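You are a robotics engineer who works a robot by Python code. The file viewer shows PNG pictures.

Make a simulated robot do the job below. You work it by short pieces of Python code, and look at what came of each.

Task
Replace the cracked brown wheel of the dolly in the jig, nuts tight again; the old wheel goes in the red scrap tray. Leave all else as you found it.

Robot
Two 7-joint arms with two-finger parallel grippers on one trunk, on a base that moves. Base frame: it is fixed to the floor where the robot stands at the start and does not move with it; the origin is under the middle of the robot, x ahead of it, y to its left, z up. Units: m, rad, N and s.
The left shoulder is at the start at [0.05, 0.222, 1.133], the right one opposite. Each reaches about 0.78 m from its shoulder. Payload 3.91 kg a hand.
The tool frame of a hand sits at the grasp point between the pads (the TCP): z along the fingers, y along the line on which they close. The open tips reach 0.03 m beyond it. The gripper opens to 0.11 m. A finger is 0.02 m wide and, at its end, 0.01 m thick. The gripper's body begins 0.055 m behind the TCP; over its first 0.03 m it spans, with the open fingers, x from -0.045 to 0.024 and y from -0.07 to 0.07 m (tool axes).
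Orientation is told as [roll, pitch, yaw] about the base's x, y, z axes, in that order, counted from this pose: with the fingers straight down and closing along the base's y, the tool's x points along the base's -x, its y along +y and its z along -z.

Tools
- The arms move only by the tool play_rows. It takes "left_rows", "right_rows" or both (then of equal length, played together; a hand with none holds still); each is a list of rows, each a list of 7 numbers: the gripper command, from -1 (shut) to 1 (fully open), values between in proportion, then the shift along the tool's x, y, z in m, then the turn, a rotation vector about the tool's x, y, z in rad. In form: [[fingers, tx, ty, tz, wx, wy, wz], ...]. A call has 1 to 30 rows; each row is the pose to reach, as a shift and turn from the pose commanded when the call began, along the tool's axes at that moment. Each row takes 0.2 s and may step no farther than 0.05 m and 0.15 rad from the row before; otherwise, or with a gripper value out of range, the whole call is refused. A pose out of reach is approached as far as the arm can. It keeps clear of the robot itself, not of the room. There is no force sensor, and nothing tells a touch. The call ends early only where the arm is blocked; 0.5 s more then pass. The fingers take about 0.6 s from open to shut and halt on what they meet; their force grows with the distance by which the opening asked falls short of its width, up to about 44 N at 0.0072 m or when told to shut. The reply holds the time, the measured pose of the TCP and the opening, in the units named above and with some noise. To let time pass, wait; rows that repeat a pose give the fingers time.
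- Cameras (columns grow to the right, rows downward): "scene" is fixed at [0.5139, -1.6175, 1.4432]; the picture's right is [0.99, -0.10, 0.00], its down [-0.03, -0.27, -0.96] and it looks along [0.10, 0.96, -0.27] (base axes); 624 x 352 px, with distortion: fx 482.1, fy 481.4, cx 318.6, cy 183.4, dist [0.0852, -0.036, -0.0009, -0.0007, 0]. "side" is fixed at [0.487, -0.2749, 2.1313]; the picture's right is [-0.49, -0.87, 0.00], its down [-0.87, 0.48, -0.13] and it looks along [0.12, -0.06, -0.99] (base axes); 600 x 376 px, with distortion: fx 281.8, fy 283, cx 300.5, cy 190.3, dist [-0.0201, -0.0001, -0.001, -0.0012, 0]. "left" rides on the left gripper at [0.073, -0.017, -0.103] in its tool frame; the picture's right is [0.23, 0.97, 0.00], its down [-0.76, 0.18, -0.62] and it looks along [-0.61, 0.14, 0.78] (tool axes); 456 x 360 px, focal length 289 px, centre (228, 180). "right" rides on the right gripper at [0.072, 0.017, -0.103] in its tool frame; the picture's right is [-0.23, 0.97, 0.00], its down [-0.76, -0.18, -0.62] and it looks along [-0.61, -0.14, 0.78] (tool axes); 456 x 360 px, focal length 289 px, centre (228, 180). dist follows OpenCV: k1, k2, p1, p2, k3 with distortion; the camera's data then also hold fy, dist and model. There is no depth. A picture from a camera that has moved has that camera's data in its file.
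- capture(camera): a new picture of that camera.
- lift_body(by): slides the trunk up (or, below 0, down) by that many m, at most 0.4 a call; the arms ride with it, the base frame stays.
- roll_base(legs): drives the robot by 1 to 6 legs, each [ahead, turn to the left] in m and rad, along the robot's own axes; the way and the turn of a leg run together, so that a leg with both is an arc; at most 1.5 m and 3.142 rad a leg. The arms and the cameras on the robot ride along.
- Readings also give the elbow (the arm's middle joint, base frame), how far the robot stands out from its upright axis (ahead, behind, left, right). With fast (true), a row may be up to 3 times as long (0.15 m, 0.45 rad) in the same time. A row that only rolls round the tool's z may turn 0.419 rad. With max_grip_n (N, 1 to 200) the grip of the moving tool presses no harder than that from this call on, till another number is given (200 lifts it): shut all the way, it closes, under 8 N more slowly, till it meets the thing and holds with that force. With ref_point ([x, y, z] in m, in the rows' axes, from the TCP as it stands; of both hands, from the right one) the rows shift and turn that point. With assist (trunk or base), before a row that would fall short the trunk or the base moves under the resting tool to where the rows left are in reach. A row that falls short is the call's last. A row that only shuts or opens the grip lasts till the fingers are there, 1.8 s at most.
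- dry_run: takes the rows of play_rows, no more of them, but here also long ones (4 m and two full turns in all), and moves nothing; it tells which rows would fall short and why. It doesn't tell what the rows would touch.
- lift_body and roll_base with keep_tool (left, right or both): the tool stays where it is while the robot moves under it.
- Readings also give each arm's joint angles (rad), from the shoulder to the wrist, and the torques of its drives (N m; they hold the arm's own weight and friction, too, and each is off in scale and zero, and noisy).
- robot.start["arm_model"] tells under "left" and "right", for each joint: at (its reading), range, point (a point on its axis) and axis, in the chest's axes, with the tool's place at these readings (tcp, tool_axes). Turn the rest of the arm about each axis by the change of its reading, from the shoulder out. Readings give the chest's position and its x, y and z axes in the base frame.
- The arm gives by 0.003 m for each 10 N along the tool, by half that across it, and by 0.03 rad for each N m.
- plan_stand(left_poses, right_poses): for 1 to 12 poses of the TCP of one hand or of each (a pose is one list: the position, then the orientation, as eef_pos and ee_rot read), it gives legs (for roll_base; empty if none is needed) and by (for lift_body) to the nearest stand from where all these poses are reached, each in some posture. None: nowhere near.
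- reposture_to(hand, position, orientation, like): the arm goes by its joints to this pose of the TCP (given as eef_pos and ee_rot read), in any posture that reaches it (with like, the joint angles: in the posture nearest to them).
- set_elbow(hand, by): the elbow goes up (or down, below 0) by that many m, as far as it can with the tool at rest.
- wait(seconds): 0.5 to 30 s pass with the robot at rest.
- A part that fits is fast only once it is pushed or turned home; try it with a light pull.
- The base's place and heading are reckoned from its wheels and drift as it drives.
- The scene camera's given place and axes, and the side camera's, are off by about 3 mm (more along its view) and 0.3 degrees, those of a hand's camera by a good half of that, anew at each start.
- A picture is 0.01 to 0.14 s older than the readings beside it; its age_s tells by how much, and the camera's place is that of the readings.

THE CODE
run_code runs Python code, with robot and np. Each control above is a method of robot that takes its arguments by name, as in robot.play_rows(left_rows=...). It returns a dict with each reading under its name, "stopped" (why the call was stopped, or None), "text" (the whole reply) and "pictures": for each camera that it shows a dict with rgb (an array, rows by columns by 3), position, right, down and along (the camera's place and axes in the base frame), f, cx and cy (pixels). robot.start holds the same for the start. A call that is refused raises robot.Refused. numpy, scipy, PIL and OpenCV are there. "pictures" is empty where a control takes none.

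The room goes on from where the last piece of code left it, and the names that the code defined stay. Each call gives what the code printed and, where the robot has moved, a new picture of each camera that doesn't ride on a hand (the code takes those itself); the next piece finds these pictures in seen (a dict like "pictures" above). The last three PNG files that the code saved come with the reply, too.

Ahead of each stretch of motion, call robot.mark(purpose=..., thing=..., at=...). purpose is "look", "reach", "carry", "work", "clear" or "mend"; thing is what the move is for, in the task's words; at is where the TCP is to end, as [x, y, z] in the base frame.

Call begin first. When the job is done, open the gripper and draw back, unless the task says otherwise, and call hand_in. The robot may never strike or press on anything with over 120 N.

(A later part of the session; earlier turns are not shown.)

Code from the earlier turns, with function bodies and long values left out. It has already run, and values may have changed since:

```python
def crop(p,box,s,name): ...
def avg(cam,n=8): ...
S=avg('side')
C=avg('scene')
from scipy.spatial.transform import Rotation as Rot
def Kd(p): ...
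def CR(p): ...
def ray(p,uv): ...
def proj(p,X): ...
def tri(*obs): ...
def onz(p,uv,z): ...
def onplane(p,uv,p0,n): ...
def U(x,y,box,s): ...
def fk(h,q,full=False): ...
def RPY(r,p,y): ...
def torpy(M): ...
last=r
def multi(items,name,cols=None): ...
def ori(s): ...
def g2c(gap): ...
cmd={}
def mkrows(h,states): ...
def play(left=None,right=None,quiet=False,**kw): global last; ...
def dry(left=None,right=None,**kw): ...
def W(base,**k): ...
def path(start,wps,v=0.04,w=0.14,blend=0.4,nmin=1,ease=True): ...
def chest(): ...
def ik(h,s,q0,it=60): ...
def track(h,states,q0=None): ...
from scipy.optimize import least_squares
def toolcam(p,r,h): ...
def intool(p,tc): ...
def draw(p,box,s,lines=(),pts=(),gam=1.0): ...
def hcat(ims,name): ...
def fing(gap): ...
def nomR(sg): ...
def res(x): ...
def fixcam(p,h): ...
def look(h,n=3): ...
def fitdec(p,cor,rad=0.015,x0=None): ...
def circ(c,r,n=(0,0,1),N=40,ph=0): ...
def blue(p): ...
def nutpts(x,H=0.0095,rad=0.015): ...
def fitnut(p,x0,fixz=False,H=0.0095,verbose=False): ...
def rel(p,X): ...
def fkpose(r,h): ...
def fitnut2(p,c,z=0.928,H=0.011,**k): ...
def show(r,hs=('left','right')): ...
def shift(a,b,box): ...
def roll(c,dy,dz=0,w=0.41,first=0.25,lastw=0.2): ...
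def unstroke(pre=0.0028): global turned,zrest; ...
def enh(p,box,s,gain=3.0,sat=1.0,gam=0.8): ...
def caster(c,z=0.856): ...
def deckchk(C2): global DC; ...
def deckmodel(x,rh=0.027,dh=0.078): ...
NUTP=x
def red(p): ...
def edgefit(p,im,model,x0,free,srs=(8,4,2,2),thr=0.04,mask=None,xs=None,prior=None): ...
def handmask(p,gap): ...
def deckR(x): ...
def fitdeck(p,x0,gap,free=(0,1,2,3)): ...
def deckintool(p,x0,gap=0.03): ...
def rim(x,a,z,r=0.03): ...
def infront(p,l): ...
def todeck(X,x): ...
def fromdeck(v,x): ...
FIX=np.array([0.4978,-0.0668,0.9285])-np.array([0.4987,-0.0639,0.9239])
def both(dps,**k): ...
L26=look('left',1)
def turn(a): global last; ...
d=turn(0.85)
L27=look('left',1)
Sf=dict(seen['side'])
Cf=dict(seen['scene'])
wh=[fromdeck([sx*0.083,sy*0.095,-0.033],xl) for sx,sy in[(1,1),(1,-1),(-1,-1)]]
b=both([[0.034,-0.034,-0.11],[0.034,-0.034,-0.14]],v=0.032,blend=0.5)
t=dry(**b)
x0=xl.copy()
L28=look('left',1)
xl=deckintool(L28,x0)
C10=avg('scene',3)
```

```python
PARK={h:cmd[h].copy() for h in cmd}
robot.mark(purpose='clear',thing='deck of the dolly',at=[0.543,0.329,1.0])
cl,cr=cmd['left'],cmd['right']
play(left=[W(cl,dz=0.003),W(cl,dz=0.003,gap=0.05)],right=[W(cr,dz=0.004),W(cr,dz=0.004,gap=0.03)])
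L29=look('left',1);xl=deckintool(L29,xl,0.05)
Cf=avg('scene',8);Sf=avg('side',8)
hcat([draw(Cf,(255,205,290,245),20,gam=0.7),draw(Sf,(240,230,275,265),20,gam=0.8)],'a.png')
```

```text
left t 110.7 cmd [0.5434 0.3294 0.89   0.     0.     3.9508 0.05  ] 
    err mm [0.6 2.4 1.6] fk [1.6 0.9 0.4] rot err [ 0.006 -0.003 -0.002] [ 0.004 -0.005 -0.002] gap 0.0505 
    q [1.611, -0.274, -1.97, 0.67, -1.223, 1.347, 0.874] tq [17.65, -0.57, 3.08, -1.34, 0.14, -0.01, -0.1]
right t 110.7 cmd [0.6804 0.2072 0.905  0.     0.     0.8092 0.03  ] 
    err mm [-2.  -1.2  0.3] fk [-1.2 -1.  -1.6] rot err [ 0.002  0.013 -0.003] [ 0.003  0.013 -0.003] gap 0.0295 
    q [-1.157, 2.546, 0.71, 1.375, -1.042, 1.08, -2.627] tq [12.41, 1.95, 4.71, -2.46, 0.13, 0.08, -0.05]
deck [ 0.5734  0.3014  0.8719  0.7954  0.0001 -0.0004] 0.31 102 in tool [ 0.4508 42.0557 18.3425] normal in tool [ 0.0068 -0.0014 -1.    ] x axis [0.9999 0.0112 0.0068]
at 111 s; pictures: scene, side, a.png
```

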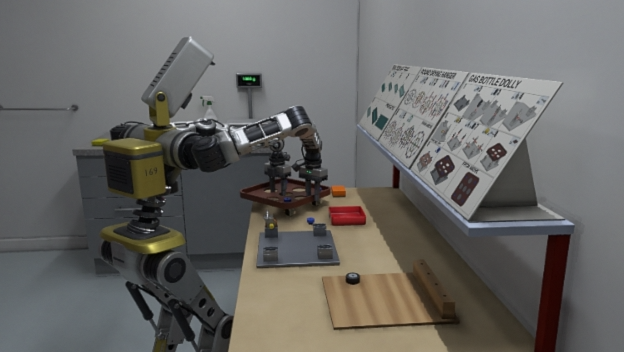

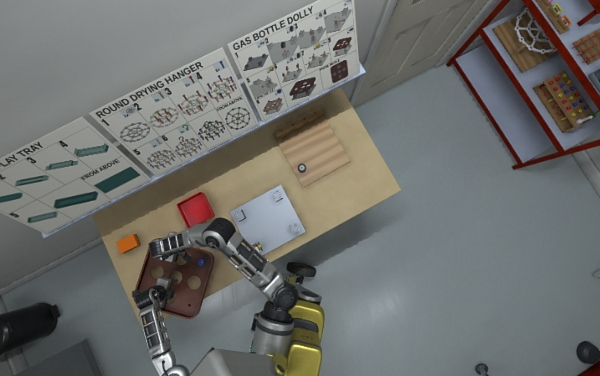

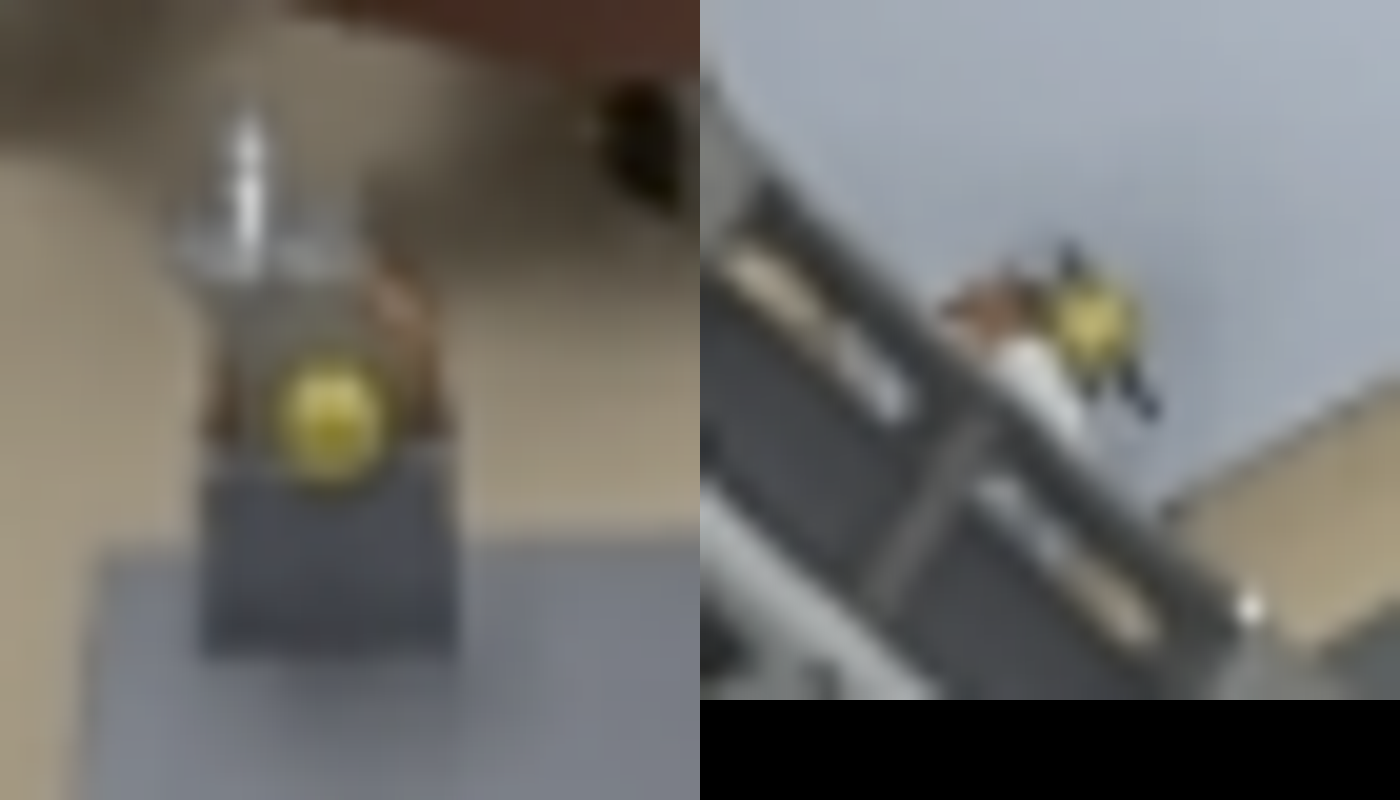

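```python
XPARK=xl.copy()
cl,cr=cmd['left'],cmd['right']
sl=path(cl,[W(cl,z=0.97),W(cl,z=1.03,dx=-0.04,dy=0.01)],v=0.035);sr=path(cr,[W(cr,z=0.98),W(cr,z=1.06,dx=0.02,dy=-0.06)],v=0.035)
t=dry(left=sl,right=sr);print(t);assert 'every row' in t
play(left=sl,right=sr)
robot.mark(purpose='reach',thing='caster with the cracked brown wheel',at=[0.51,-0.02,0.895])
d=turn(-0.49)
L30=look('left',2);R6=look('right',2)
hcat([draw(p,(0,0,456,260),2,gam=0.8) for p in (L30,R6)],'b.png')
```

```text
every row is in reach
left t 112.4 cmd [0.5034 0.3394 1.03   0.     0.     3.9508 0.05  ] 
    err mm [0.5 1.1 1.3] fk [1.9 0.4 1.3] rot err [ 0.006 -0.003 -0.002] [ 0.007 -0.004 -0.004] gap 0.0505 
    q [1.908, -0.072, -1.841, 0.979, -1.136, 1.524, 0.97] tq [17.15, 1.82, 4.37, -1.93, 0.06, -0.08, -0.09]
right t 112.4 cmd [0.7004 0.1472 1.06   0.     0.     0.8092 0.03  ] 
    err mm [-0.9 -2.7 -1.7] fk [-0.3 -1.1 -2. ] rot err [ 0.003  0.015 -0.003] [ 0.002  0.014 -0.004] gap 0.0295 
    q [-0.791, 2.389, 0.703, 1.419, -0.976, 1.422, -2.742] tq [10.91, 4.04, 4.69, -2.56, 0.05, 0.06, 0.02]
turned -0.4858137747569334 [0.1216, 0.0008, 0.346] [0.1286, 0.0011, 1.1326] None
left t 114.5 cmd [0.6181 0.1251 1.03   0.     0.     3.4649 0.05  ] 
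    err mm [ 0.7 -0.7  0.8] fk [ 1.6 -0.9  1.1] rot err [ 0.006 -0.004 -0.003] [ 0.005 -0.006 -0.002] gap 0.0505 
    q [1.908, -0.073, -1.841, 0.979, -1.136, 1.525, 0.972] tq [17.65, 0.97, 4.54, -2.05, 0.14, -0.03, -0.15]
right t 114.5 cmd [ 0.7025 -0.1369  1.06    0.      0.      0.3234  0.03  ] 
    err mm [-2.5 -1.1 -1.1] fk [-0.8 -0.8 -2.1] rot err [ 0.011  0.012 -0.002] [ 0.008  0.012 -0.004] gap 0.0295 
    q [-0.791, 2.389, 0.703, 1.419, -0.976, 1.422, -2.742] tq [10.46, 4.21, 4.69, -2.56, 0.04, -0.04, 0.03]
at 115 s; pictures: scene, side, b.png
```

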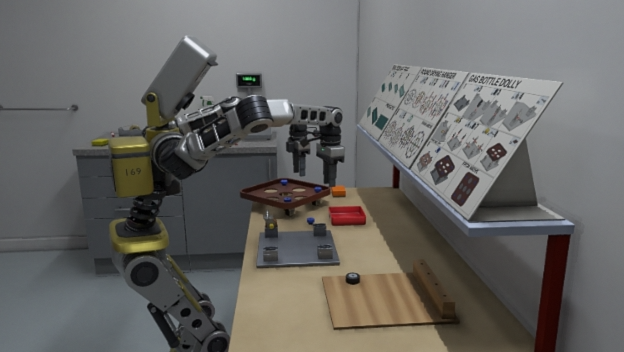

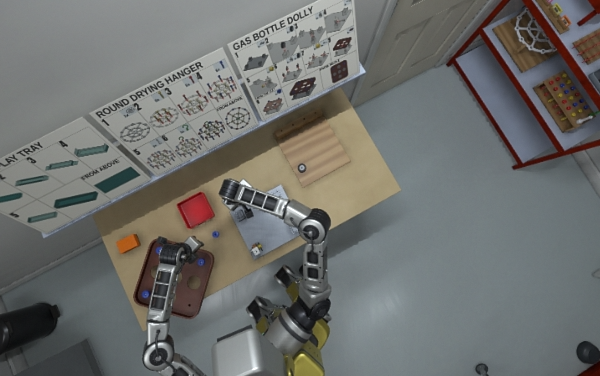

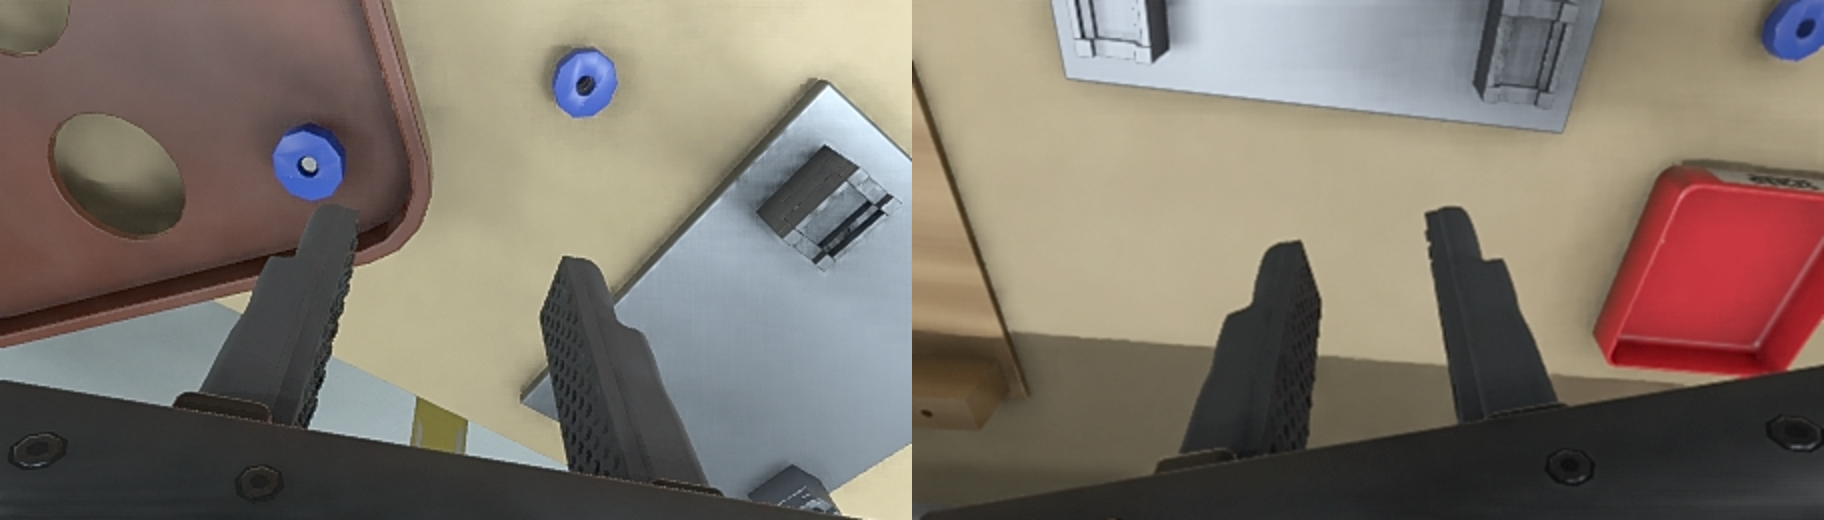

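```python
x,e,n=fitnut2(L30,[0.6545,0.0747],z=0.8395,fixz=True);print('nut',x,e,NUTP)
print('jig corner',onz(L30,(826/2,83/2),0.829),onz(R6,(1562/2-456,131/2),0.829),onz(L30,(521/2,401/2),0.829),onz(R6,(1067/2-456,77/2),0.829))
Sf=avg('side',12);Cf=avg('scene',12)
hcat([draw(L30,(370,65,456,145),10,gam=0.8),draw(R6,(275,0,350,65),10,gam=0.9)],'a.png')
hcat([draw(Sf,(240,232,275,265),22,gam=0.9),draw(R6,(70,0,140,45),10,gam=1.2)],'b.png')
```

```text
nut [0.6556 0.0761 0.8395 0.2927] 0.26 [0.6542 0.0747 0.8385 0.2858]
jig corner [ 0.7173 -0.0265  0.829 ] [ 0.7176 -0.0255  0.829 ] [ 0.4688 -0.0225  0.829 ] [ 0.7136 -0.2942  0.829 ]
at 115 s; pictures: a.png, b.png
```

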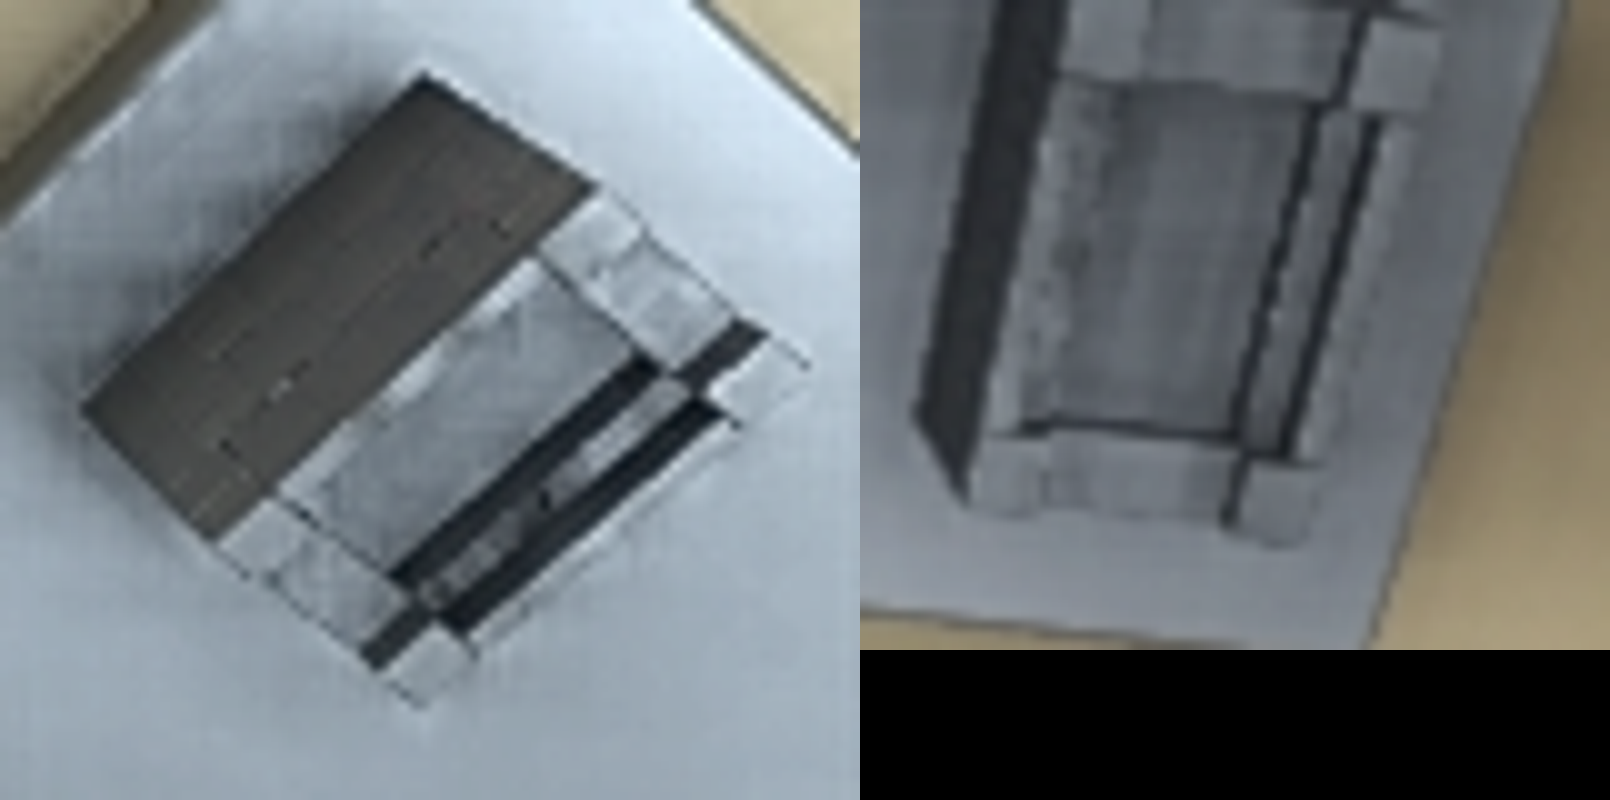

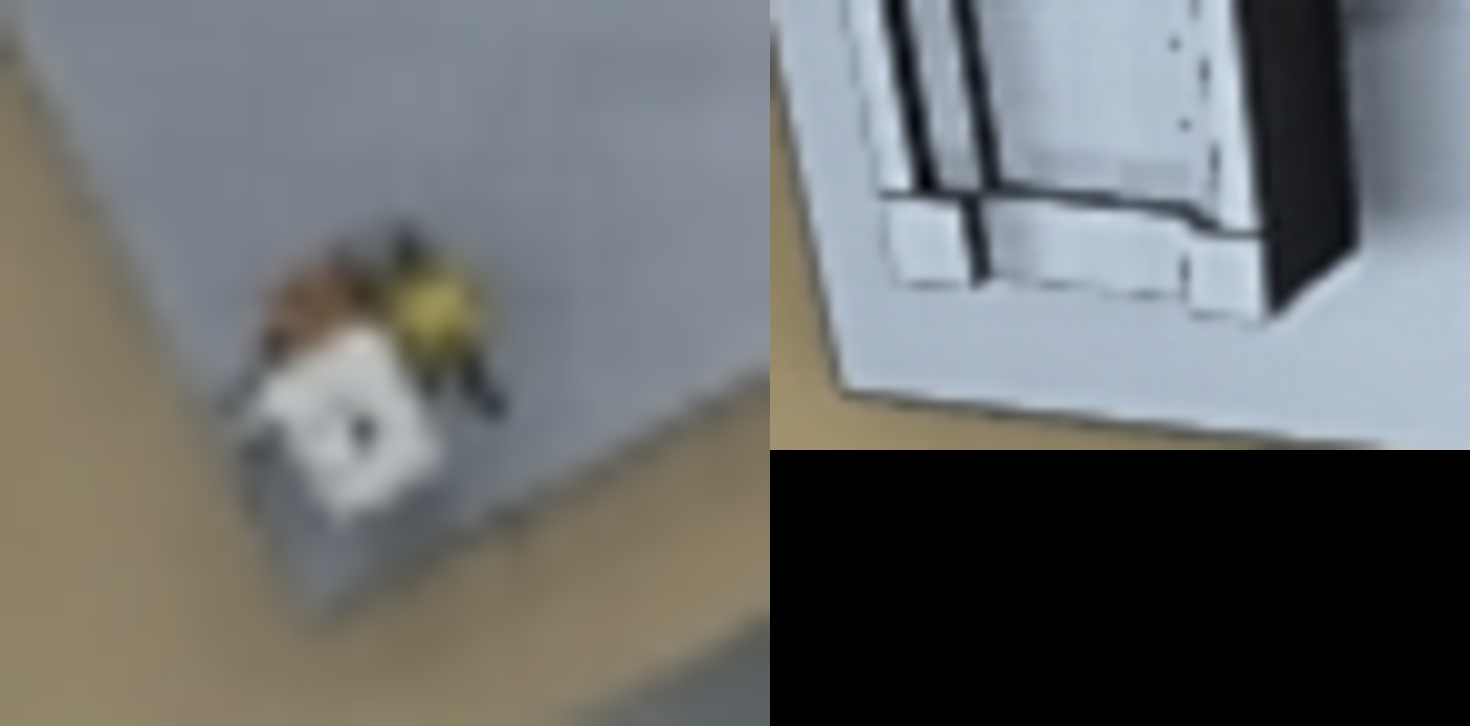

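```python
print('jig shift',shift(C,Cf,(255,260,345,272)),shift(S,Sf,(285,215,312,240)))
JY=-0.02
def tiltstate(p,t,yaw,gap):
    "lean by t about the jig's x axis"
    return np.array([*p,t*np.cos(JY),t*np.sin(JY),yaw+JY,gap])
LG=tiltstate([0.511,-0.02,0.8945],-0.55,1.5*np.pi,0.03)
def back(s,d): return W(s,dp=-ori(s)[:,2]*d)
sl=path(cmd['left'],[back(LG,0.12),back(LG,0.065)],blend=0.5)
print('left',len(sl),track('left',sl+[LG])[-2:],dry(left=sl+[LG]))
RG=tiltstate([0.509,-0.112,0.8945],0.55,0.5*np.pi,0.036)
for q0 in ([1.3,0.9,-1.5,2.1,-1.2,1.2,2.5],[1.7,0.9,-2.0,2.1,-1.0,1.0,2.5],[1.0,1.1,-1.2,2.1,-1.2,1.4,2.5]):
    q,e=ik('right',back(RG,0.12),q0);print(q,e,chest()[1]@fk('right',q,True)[2][3]+chest()[0])
    seq=[RG,W(RG,dy=-0.04),W(RG,p=[0.56,-0.17,0.87],a=0,b=0),W(RG,p=[0.498,-0.066,0.93],a=0,b=0),W(RG,p=[0.59,-0.16,0.90],a=0,b=0),W(RG,p=[0.51,-0.066,0.9],a=0,b=0),W(RG,p=[0.76,0.07,0.9],a=0.2,b=-0.6)]
    s0=back(RG,0.12);qq=q
    for s in seq:
        qq=track('right',path(s0,[s]),qq)[-1];print('   ',qq);qq=qq[:7];s0=s
```

```text
jig shift [ 0.5  -0.59] [11.21  5.76]
left 12 [[ 1.8154  0.137  -1.9176  1.639  -0.9697  0.7953  2.4291  0.    ]
 [ 1.7197  0.0073 -1.9907  1.5589 -1.0357  0.6882  2.4612  0.    ]] every row is in reach
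[ 1.4468  1.7913 -1.3548  2.3254 -1.1309  1.195   2.4154] 5.300614893551965e-06 [ 0.308  -0.4837  1.1425]
    [ 1.2549  1.5374 -1.569   2.3305 -1.533   0.8539  2.6299  0.    ]
    [ 1.2446  1.6721 -1.5763  2.3078 -1.4072  0.8568  2.4204  0.    ]
    [ 1.2993  1.3089 -1.5345  2.1326 -1.7519  1.4179  2.772   0.    ]
    [ 1.4221  0.9889 -1.4573  2.2947 -1.6391  1.6167  3.2351  0.    ]
    [ 1.3631  1.2412 -1.4792  2.0296 -1.6774  1.5065  2.7243  0.    ]
    [ 1.3586  0.9861 -1.4987  2.2417 -1.7276  1.5612  3.1878  0.    ]
    [ 1.3671  0.5382 -1.5235  1.4314 -2.2813  1.1345  2.9764  0.    ]
[ 2.1697  1.8082 -1.9842  2.3254 -1.2166  1.3483  2.4826] 8.197470181129372e-08 [ 0.3138 -0.4805  1.0965]
    [ 1.9687  1.5263 -2.2961  2.3305 -1.5202  0.8239  2.6281  0.    ]
    [ 1.9963  1.7068 -2.2787  2.3077 -1.4564  0.9513  2.4372  0.    ]
    [ 1.9658  1.2361 -2.2947  2.1325 -1.6495  1.2089  2.8001  0.    ]
    [ 2.0233  0.9076 -2.1273  2.2946 -1.4855  1.2505  3.232   0.    ]
    [ 2.0023  1.172  -2.2334  2.0295 -1.5365  1.2658  2.7331  0.    ]
    [ 1.949   0.8892 -2.169   2.2416 -1.5662  1.1932  3.2161  0.    ]
    [ 1.7385  0.456  -2.1062  1.4314 -2.0124  0.8422  3.2019  0.    ]
[ 1.0532  1.8295 -1.0193  2.3254 -1.0693  1.1033  2.3642] 7.605402885478382e-07 [ 0.3056 -0.4818  1.1712]
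    [ 0.8662  1.5346 -1.1741  2.3305 -1.5389  0.868   2.6306  0.    ]
    [ 0.8388  1.6802 -1.1934  2.3077 -1.3821  0.8132  2.4099  0.    ]
    [ 0.9368  1.2846 -1.126   2.1326 -1.8033  1.5192  2.7506  0.    ]
    [ 1.1031  0.9336 -1.1015  2.2946 -1.7233  1.8112  3.2134  0.    ]
    [ 1.0178  1.2052 -1.0738  2.0295 -1.7517  1.6313  2.7063  0.    ]
    [ 1.0381  0.9382 -1.1364  2.2416 -1.818   1.7515  3.1487  0.    ]
    [ 1.1736  0.5045 -1.2238  1.4314 -2.4306  1.2596  2.8425  0.    ]
at 115 s; pictures: scene, side
```

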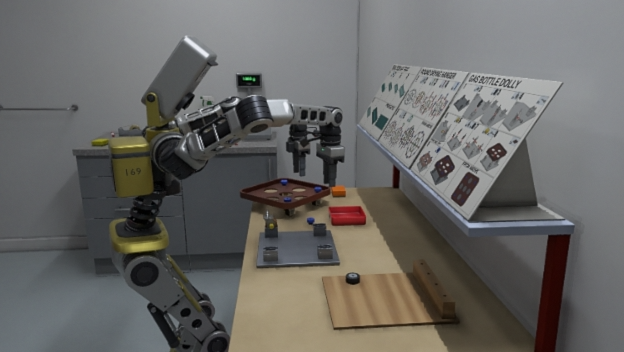

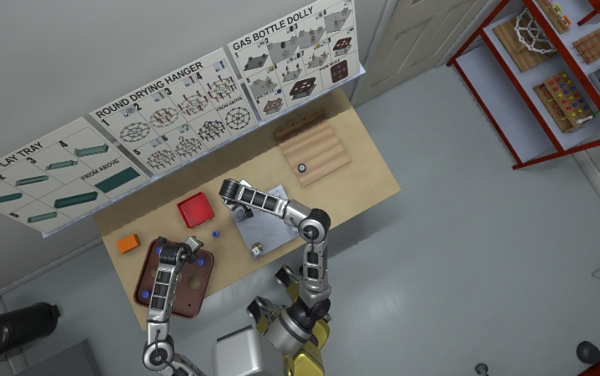

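```python
RG=tiltstate([0.509,-0.109,0.8945],0.55,-0.5*np.pi,0.036)
seq=[back(RG,0.12),RG,W(RG,dy=-0.04),W(RG,p=[0.56,-0.17,0.87],a=0,b=0),W(RG,p=[0.498,-0.066,0.93],a=0,b=0),W(RG,p=[0.59,-0.16,0.90],a=0,b=0),W(RG,p=[0.51,-0.066,0.9],a=0,b=0),W(RG,p=[0.76,0.07,0.9],a=0.2,b=-0.6)]
print(robot.dry_run(right_rows=mkrows('right',seq))['text'])
for q0 in ([1.3,1.8,-1.3,2.3,-1.2,1.2,-0.7],[0.3,1.9,-0.3,2.3,-1.2,1.2,-0.7]):
    q,e=ik('right',back(RG,0.12),q0);print(q,e,chest()[1]@fk('right',q,True)[2][3]+chest()[0])
    s0=seq[0];qq=q
    for s in seq[1:]:
        qq=track('right',path(s0,[s]),qq)[-1];print('   ',qq);qq=qq[:7];s0=s
q1,_=ik('right',back(RG,0.12),[1.3,1.8,-1.3,2.3,-1.2,1.2,-0.7]);q0=np.array(last['right_joint angles'])
for t in np.linspace(0,1,7):
    P_,R_=fk('right',q0+(q1-q0)*t);print(chest()[1]@P_+chest()[0],(chest()[1]@R_)[:,2])
```

```text
every row is in reach
[ 1.3469  1.7878 -1.2665  2.3286 -1.1236  1.1713 -0.7238] 6.183867385078057e-06 [ 0.31   -0.4831  1.1485]
    [ 1.1569  1.5265 -1.4679  2.3311 -1.5438  0.8588 -0.4967  0.    ]
    [ 1.1422  1.6631 -1.4776  2.3099 -1.4111  0.8463 -0.7079  0.    ]
    [ 1.2086  1.307  -1.433   2.1324 -1.7638  1.4417 -0.3746  0.    ]
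    [ 1.3401  0.982  -1.3664  2.2946 -1.6588  1.6637  0.0895  0.    ]
    [ 1.2758  1.2373 -1.3778  2.0294 -1.6946  1.5359 -0.421   0.    ]
    [ 1.2765  0.981  -1.4065  2.2416 -1.7487  1.6076  0.038   0.    ]
    [ 1.3158  0.5345 -1.445   1.4314 -2.3187  1.1685 -0.1987  0.    ]
[ 0.6458  1.9252 -0.7002  2.3285 -0.9622  0.9638 -0.8615] 4.429493772901326e-06 [ 0.3066 -0.4725  1.2146]
    [ 0.3849  1.5012 -0.6739  2.3311 -1.564   0.9091 -0.4955  0.    ]
    [ 0.3124  1.7177 -0.7049  2.3099 -1.3447  0.7368 -0.7379  0.    ]
    [ 0.5284  1.1694 -0.6357  2.1323 -1.9001  1.6947 -0.442   0.    ]
    [ 0.7936  0.7784 -0.7408  2.2946 -1.8541  2.0668  0.011   0.    ]
    [ 0.6651  1.074  -0.6233  2.0293 -1.8787  1.8269 -0.485   0.    ]
    [ 0.7269  0.7937 -0.7685  2.2416 -1.957   1.9932 -0.0759  0.    ]
    [ 1.0071  0.4261 -0.9493  1.4313 -2.5881  1.3622 -0.4441  0.    ]
[ 0.7017 -0.1377  1.0579] [-0.0115  0.0084 -0.9999]
[ 0.6834 -0.2235  1.0892] [ 0.0826 -0.0354 -0.996 ]
[ 0.6473 -0.2856  1.0897] [ 0.1203 -0.0014 -0.9927]
[ 0.6077 -0.3089  1.0643] [ 0.1278  0.1042 -0.9863]
[ 0.5736 -0.2894  1.0302] [ 0.115   0.2539 -0.9604]
[ 0.5431 -0.2371  1.0052] [ 0.0772  0.4067 -0.9103]
[ 0.5078 -0.1717  0.9968] [ 0.0105  0.5226 -0.8525]
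at 115 s; pictures: scene, side
```

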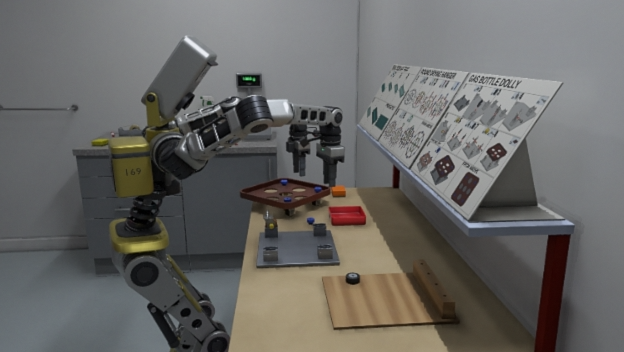

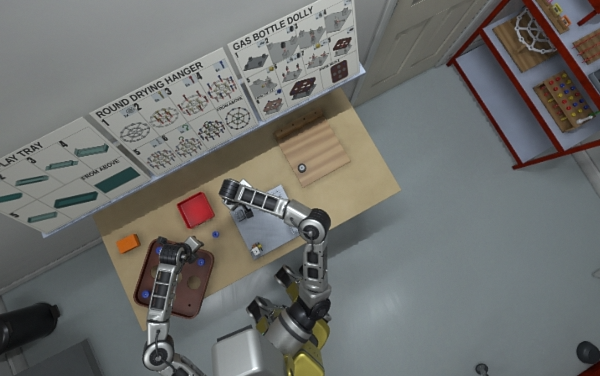

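```python
RG=tiltstate([0.511,-0.109,0.8945],0.55,-0.5*np.pi,0.03)
LG=tiltstate([0.512,-0.017,0.8945],-0.55,1.5*np.pi,0.03)
s=back(RG,0.075)
q1,_=ik('right',s,[1.45,1.8,-1.35,2.3,-1.2,1.2,-0.7])
robot.mark(purpose='reach',thing='yellow axle cap',at=RG[:3].round(3).tolist())
r=robot.reposture_to(hand='right',position=s[:3].tolist(),orientation=torpy(ori(s)).tolist(),like=q1.tolist());last=r;cmd['right']=s.copy();show(r,['right'])
robot.mark(purpose='reach',thing='axle head',at=LG[:3].round(3).tolist())
sl=path(cmd['left'],[back(LG,0.13),back(LG,0.06)],blend=0.5)
t=dry(left=sl);print(t);assert 'every row' in t
play(left=sl)
L31=look('left',3);R7=look('right',3)
draw(L31,(100,20,360,230),5,gam=0.7).save('a.png');draw(R7,(100,0,360,210),5,gam=0.8).save('b.png')
```

```text
right t 118.9 cmd [ 0.5102 -0.1482  0.9584  0.5499 -0.011  -1.5908  0.03  ] 
    err mm [-0.2  0.1  0.3] fk [ 0.5  0.4 -0. ] rot err [ 0.002 -0.001 -0.003] [ 0.002 -0.001 -0.005] gap 0.0295 
    q [1.292, 1.703, -1.361, 2.347, -1.267, 1.038, -0.653] tq [3.19, 1.91, 5.06, 0.27, 0.26, -0.44, 0.01]
every row is in reach
left t 121.9 cmd [ 0.5126  0.0144  0.9457 -0.5499  0.011   4.6924  0.03  ] 
    err mm [-0.2 -1.9 -1.1] fk [ 2.2 -1.9 -0.5] rot err [ 0.002 -0.003 -0.007] [ 0.003 -0.006 -0.004] gap 0.0303 
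    q [1.803, 0.127, -1.918, 1.623, -0.981, 0.796, 2.423] tq [15.0, -0.08, 6.22, -1.28, 0.29, -0.52, -0.1]
at 122 s; pictures: scene, side, a.png, b.png
```

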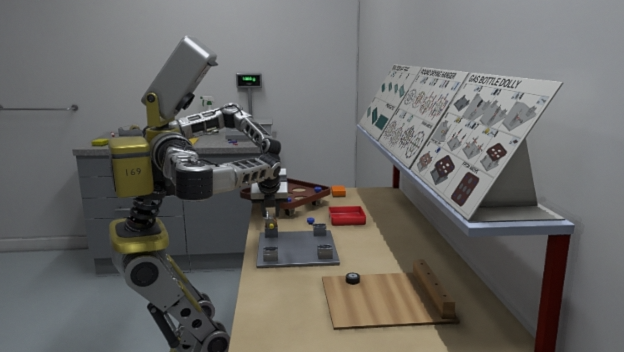

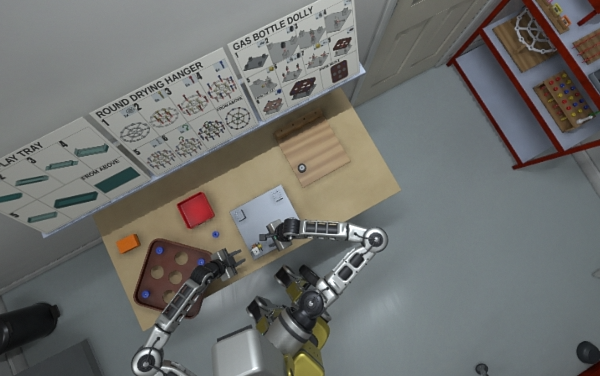

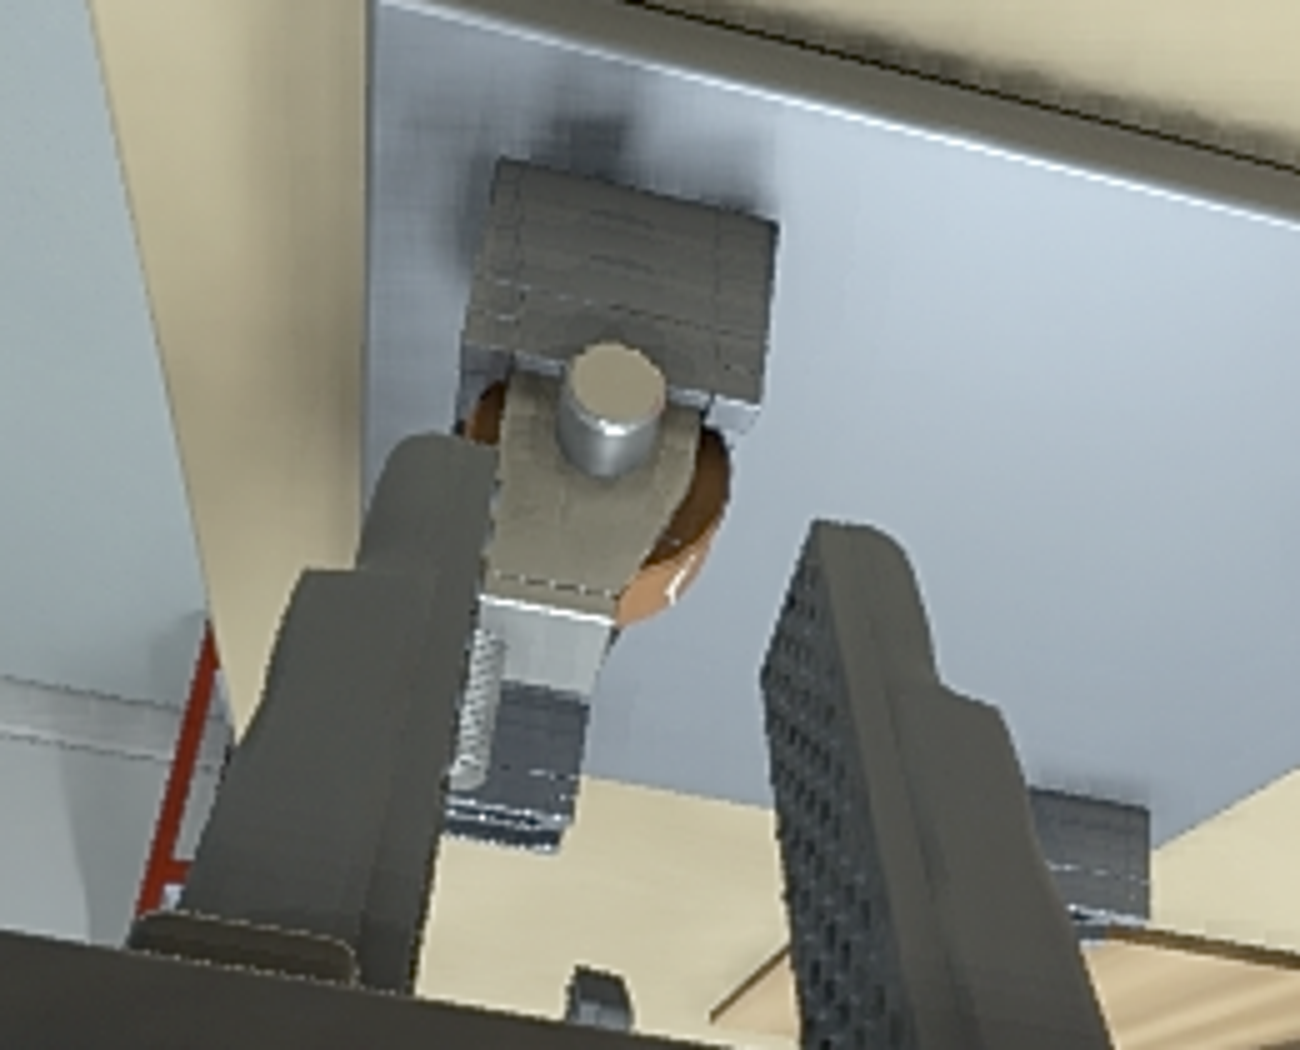

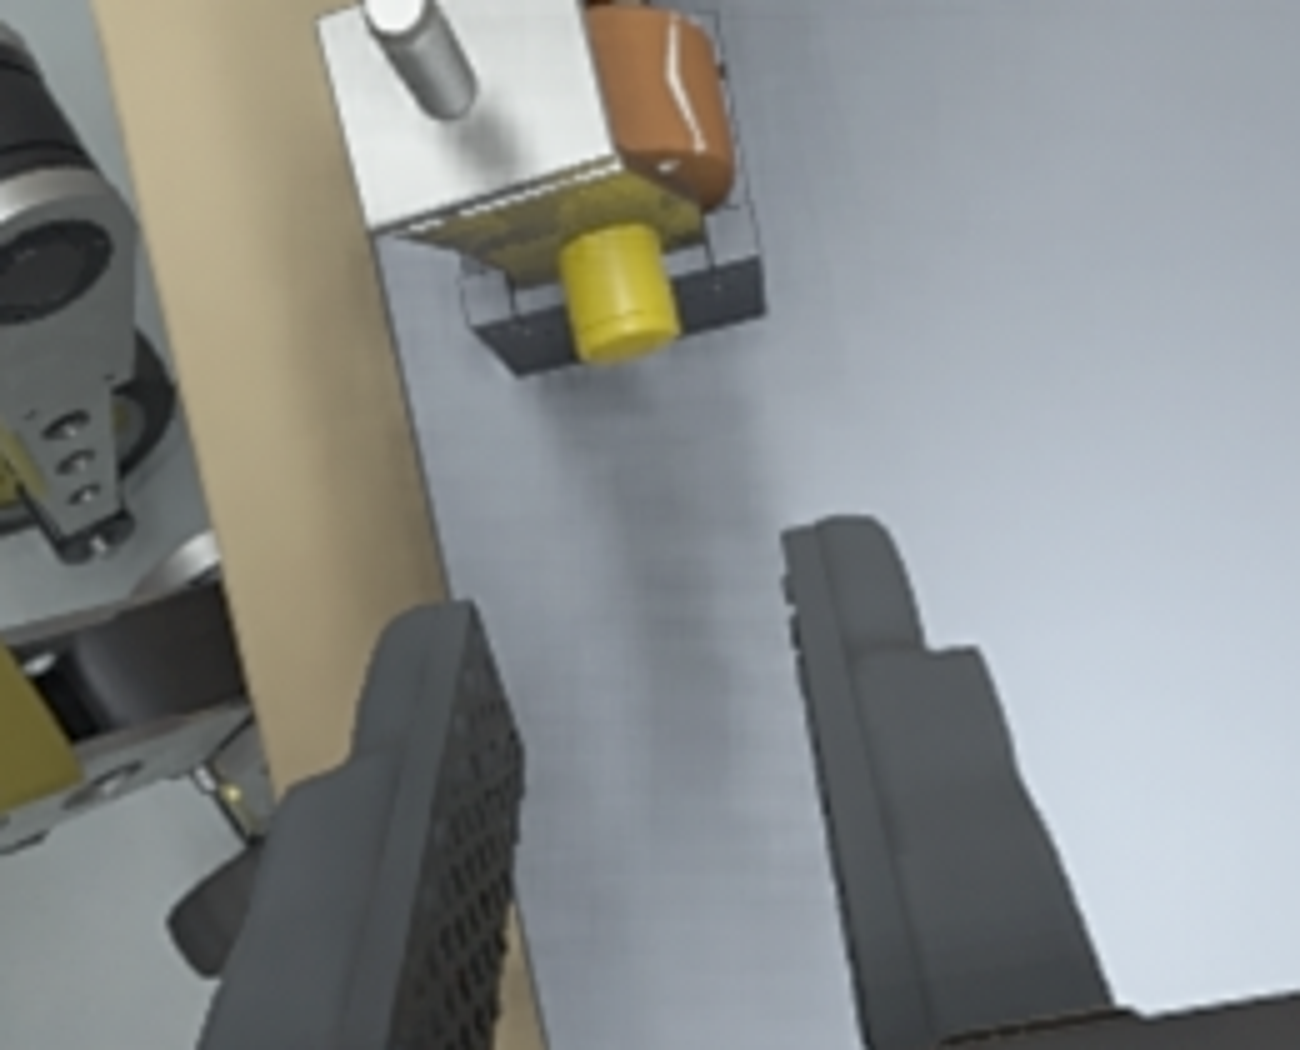

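```python
names=['x','y','z','yaw','a','b','zt','zb','fw','ft','fx0','fx1','sx','sz','hl','hr','cl','cr','dx','dy','dz']
g0=dict(x=0.511,y=-0.063,z=0.876,yaw=-0.02,a=0.021,b=0.018,zt=-0.008,zb=-0.047,fw=0.015,ft=0.029,fx0=-0.026,fx1=0.002,sx=-0.012,sz=0.05,hl=0.031,hr=0.006,cl=0.031,cr=0.008,dx=0,dy=0,dz=0)
uL=lambda x,y:U(x,y,(100,20),5);uR=lambda x,y:U(x,y,(100,0),5)
OB=[(L31,uL(497,157),lambda g:[-g['a'],g['b'],g['zb']]),(L31,uL(779,222),lambda g:[g['a'],g['b'],g['zb']]),(L31,uL(461,340),lambda g:[-g['a'],g['b'],g['zt']]),(L31,uL(758,403),lambda g:[g['a'],g['b'],g['zt']]),
(L31,uL(615,385),lambda g:[0,g['hl'],0]),(L31,uL(465,771),lambda g:[g['sx'],0,g['sz']]),(L31,uL(612,622),lambda g:[g['fx1'],g['fw'],g['ft']]),(L31,uL(590,694),lambda g:[g['fx1'],-g['fw'],g['ft']]),
(L31,uL(607,478),lambda g:[0,g['fw'],g['hr']]),(L31,uL(609,427),lambda g:[0,g['hl'],g['hr']]),(L31,uL(620,341),lambda g:[0,g['hl'],-g['hr']]),(L31,uL(664,395),lambda g:[g['hr'],g['hl'],0]),(L31,uL(566,374),lambda g:[-g['hr'],g['hl'],0]),
(R7,uR(472,327),lambda g:[-g['a'],-g['b'],g['zt']]),(R7,uR(761,256),lambda g:[g['a'],-g['b'],g['zt']]),(R7,uR(518,377),lambda g:[-g['a'],-g['b'],g['zb']]),(R7,uR(765,315),lambda g:[g['a'],-g['b'],g['zb']]),
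(R7,uR(395,10),lambda g:[g['sx'],0,g['sz']]),(R7,uR(617,155),lambda g:[g['fx1'],-g['fw'],g['ft']]),(R7,uR(369,229),lambda g:[g['fx0'],-g['fw'],g['ft']]),(R7,uR(315,17),lambda g:[g['fx0'],g['fw'],g['ft']]),(R7,uR(447,100),lambda g:[g['sx'],0,g['ft']]),
(R7,uR(559,256),lambda g:[-g['cr'],-g['fw'],0]),(R7,uR(657,233),lambda g:[g['cr'],-g['fw'],0]),(R7,uR(578,355),lambda g:[-g['cr'],-g['cl'],0]),(R7,uR(681,330),lambda g:[g['cr'],-g['cl'],0])]
def cw(g,v): return np.array([g['x'],g['y'],g['z']])+Rot.from_rotvec([0,0,g['yaw']]).apply(np.array(v,float))
def f(x):
    g=dict(zip(names,x));d=np.array([g['dx'],g['dy'],g['dz']]);o=[]
    for p,uv,fn in OB:o+=list((proj(p,cw(g,fn(g))+(d if p is L31 else -d))[0]-uv)/0.5)
    return np.array(o+list(d/0.0008))
s=least_squares(f,[g0[k] for k in names],x_scale=1e-3,loss='soft_l1');G=dict(zip(names,s.x));print({k:round(float(v),4) for k,v in G.items()});print(np.round(s.fun*0.5,1))
def castermodel(g,off=0):
    o=[[[sx*g['a'],sy*g['b'],z] for sx,sy in[(1,1),(1,-1),(-1,-1),(-1,1),(1,1)]] for z in(g['zt'],g['zb'])]
    o+=[[[x,y*g['fw'],g['ft']] for x,y in[(g['fx0'],1),(g['fx1'],1),(g['fx1'],-1),(g['fx0'],-1),(g['fx0'],1)]]]
    o+=[circ([0,y,0],r,n=(0,1,0)) for y,r in[(g['fw'],g['hr']),(g['hl'],g['hr']),(-g['fw'],g['cr']),(-g['cl'],g['cr']),(0.009,0.02),(-0.009,0.02)]]+[circ([g['sx'],0,z],0.003) for z in(g['ft'],g['sz'])]
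    return [cw(g,l)+off for l in o]
dG=np.array([G['dx'],G['dy'],G['dz']])
hcat([draw(L31,(175,45,270,185),7,castermodel(G,dG),gam=0.7),draw(R7,(155,0,265,90),8,castermodel(G,-dG),gam=0.8)],'a.png')
print(L31['P']-cmd['left'][:3],R7['P']-cmd['right'][:3])
```

```text
{'x': 0.5101, 'y': -0.0609, 'z': 0.8734, 'yaw': -0.0032, 'a': 0.0217, 'b': 0.016, 'zt': -0.0085, 'zb': -0.042, 'fw': 0.0124, 'ft': 0.029, 'fx0': -0.0259, 'fx1': 0.0056, 'sx': -0.0125, 'sz': 0.0499, 'hl': 0.0248, 'hr': 0.0069, 'cl': 0.0257, 'cr': 0.0071, 'dx': -0.0005, 'dy': -0.0, 'dz': 0.0001}
[ 0.1  0.3 -0.2 -0.2  0.2  0.2  0.3 -0.1  0.  -0.1 -2.   0.   0.7 -0.1  0.  -0.  -2.3 -0.2 -0.  -0.   0.2  0.4  0.2 -0.1 -0.2 -0.   0.7  0.2  0.8
 -1.1  0.6  0.4  1.3 -0.3  0.4 -0.  -0.3  0.5 -0.6 -0.3  0.5  0.1 -0.1 -1.5 -0.7  0.7 -0.6 -0.1 -0.3  0.2 -1.3  0.  -0.3 -0.   0.1]
[ 0.0002 -0.0024 -0.0007] [-0.0005  0.      0.    ]
at 122 s; pictures: a.png
```

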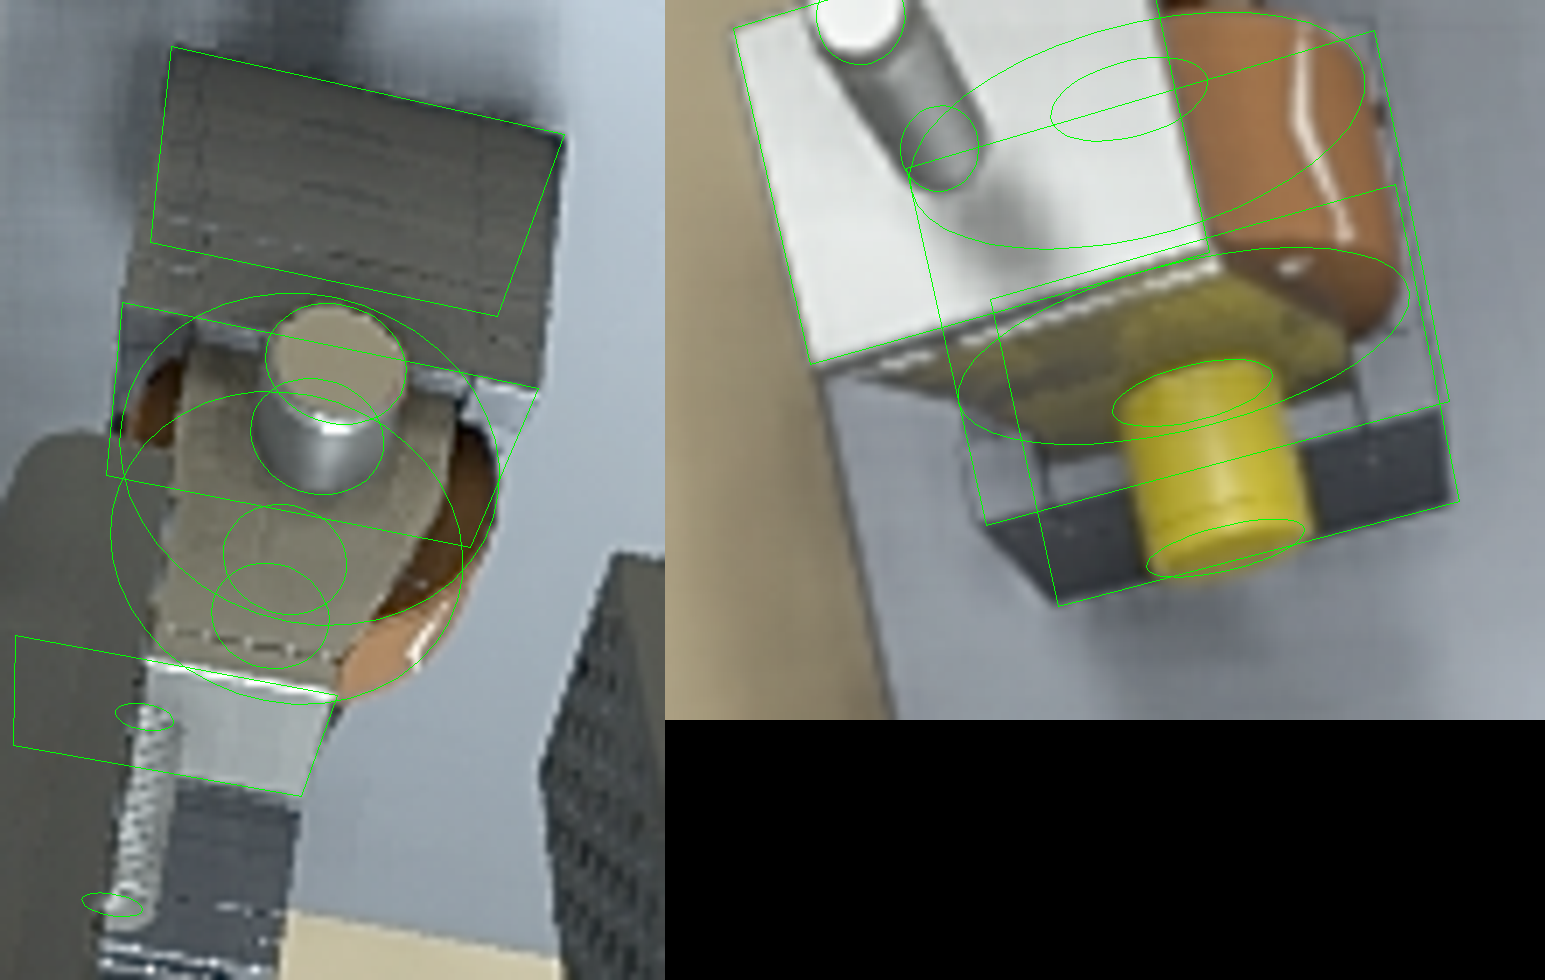

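```python
JY=-0.015
G['yaw']=JY
def target(p,h,state,tool_pt,X):
    "command that puts tool_pt on X, X being measured in picture p"
    s=state.copy();s[:3]=np.array(X)-ori(s)@np.array(tool_pt)+(cmd[h][:3]-p['P']);return s
LG=target(L31,'left',tiltstate([0,0,0],-0.55,1.5*np.pi,0.026),[-0.01,0,0.0297],cw(G,[0,0.0142,-0.0015])+dG)
RG=target(R7,'right',tiltstate([0,0,0],0.55,-0.5*np.pi,0.026),[0.01,0,0.0297],cw(G,[0,-0.0142,-0.0015])-dG)
print(LG,RG)
sl=path(cmd['left'],[back(LG,0.007)],v=0.018);sr=path(cmd['right'],[back(RG,0.007)],v=0.022)
t=dry(left=sl+[LG],right=sr+[RG]);print(t);assert 'every row' in t
play(left=sl,right=sr)
L32=look('left',3);R8=look('right',3)
hcat([draw(L32,(165,65,295,205),6,castermodel(G,dG),gam=0.7),draw(R8,(150,30,290,170),6,castermodel(G,-dG),gam=0.8)],'a.png')
print(L32['P']-cmd['left'][:3],R8['P']-cmd['right'][:3])
```

```text
[ 0.51   -0.0202  0.8928 -0.5499  0.0082  4.6974  0.026 ] [ 0.5105 -0.0991  0.8919  0.5499 -0.0082 -1.5858  0.026 ]
every row is in reach
left t 123.4 cmd [ 0.5101 -0.0165  0.8988 -0.5499  0.0082  4.6974  0.026 ] 
    err mm [1.1 0.1 0.8] fk [2.4 0.6 0.6] rot err [ 0.004 -0.005 -0.001] [ 0.003 -0.005 -0.001] gap 0.0261 
    q [1.731, 0.021, -1.984, 1.569, -1.038, 0.696, 2.466] tq [15.19, 0.76, 6.34, -0.88, 0.32, -0.4, -0.18]
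right t 123.4 cmd [ 0.5104 -0.1028  0.8978  0.5499 -0.0082 -1.5858  0.026 ] 
    err mm [-1.7 -0.9 -0.7] fk [-0.3 -0.2 -1.1] rot err [-0.001  0.002  0.002] [0.001 0.002 0.002] gap 0.0263 
    q [1.159, 1.504, -1.454, 2.328, -1.545, 0.873, -0.48] tq [5.49, 3.29, 5.05, 1.11, 0.31, -0.41, -0.02]
[-0.      0.0003 -0.0006] [-0.     -0.0003 -0.0019]
at 123 s; pictures: scene, side, a.png
```

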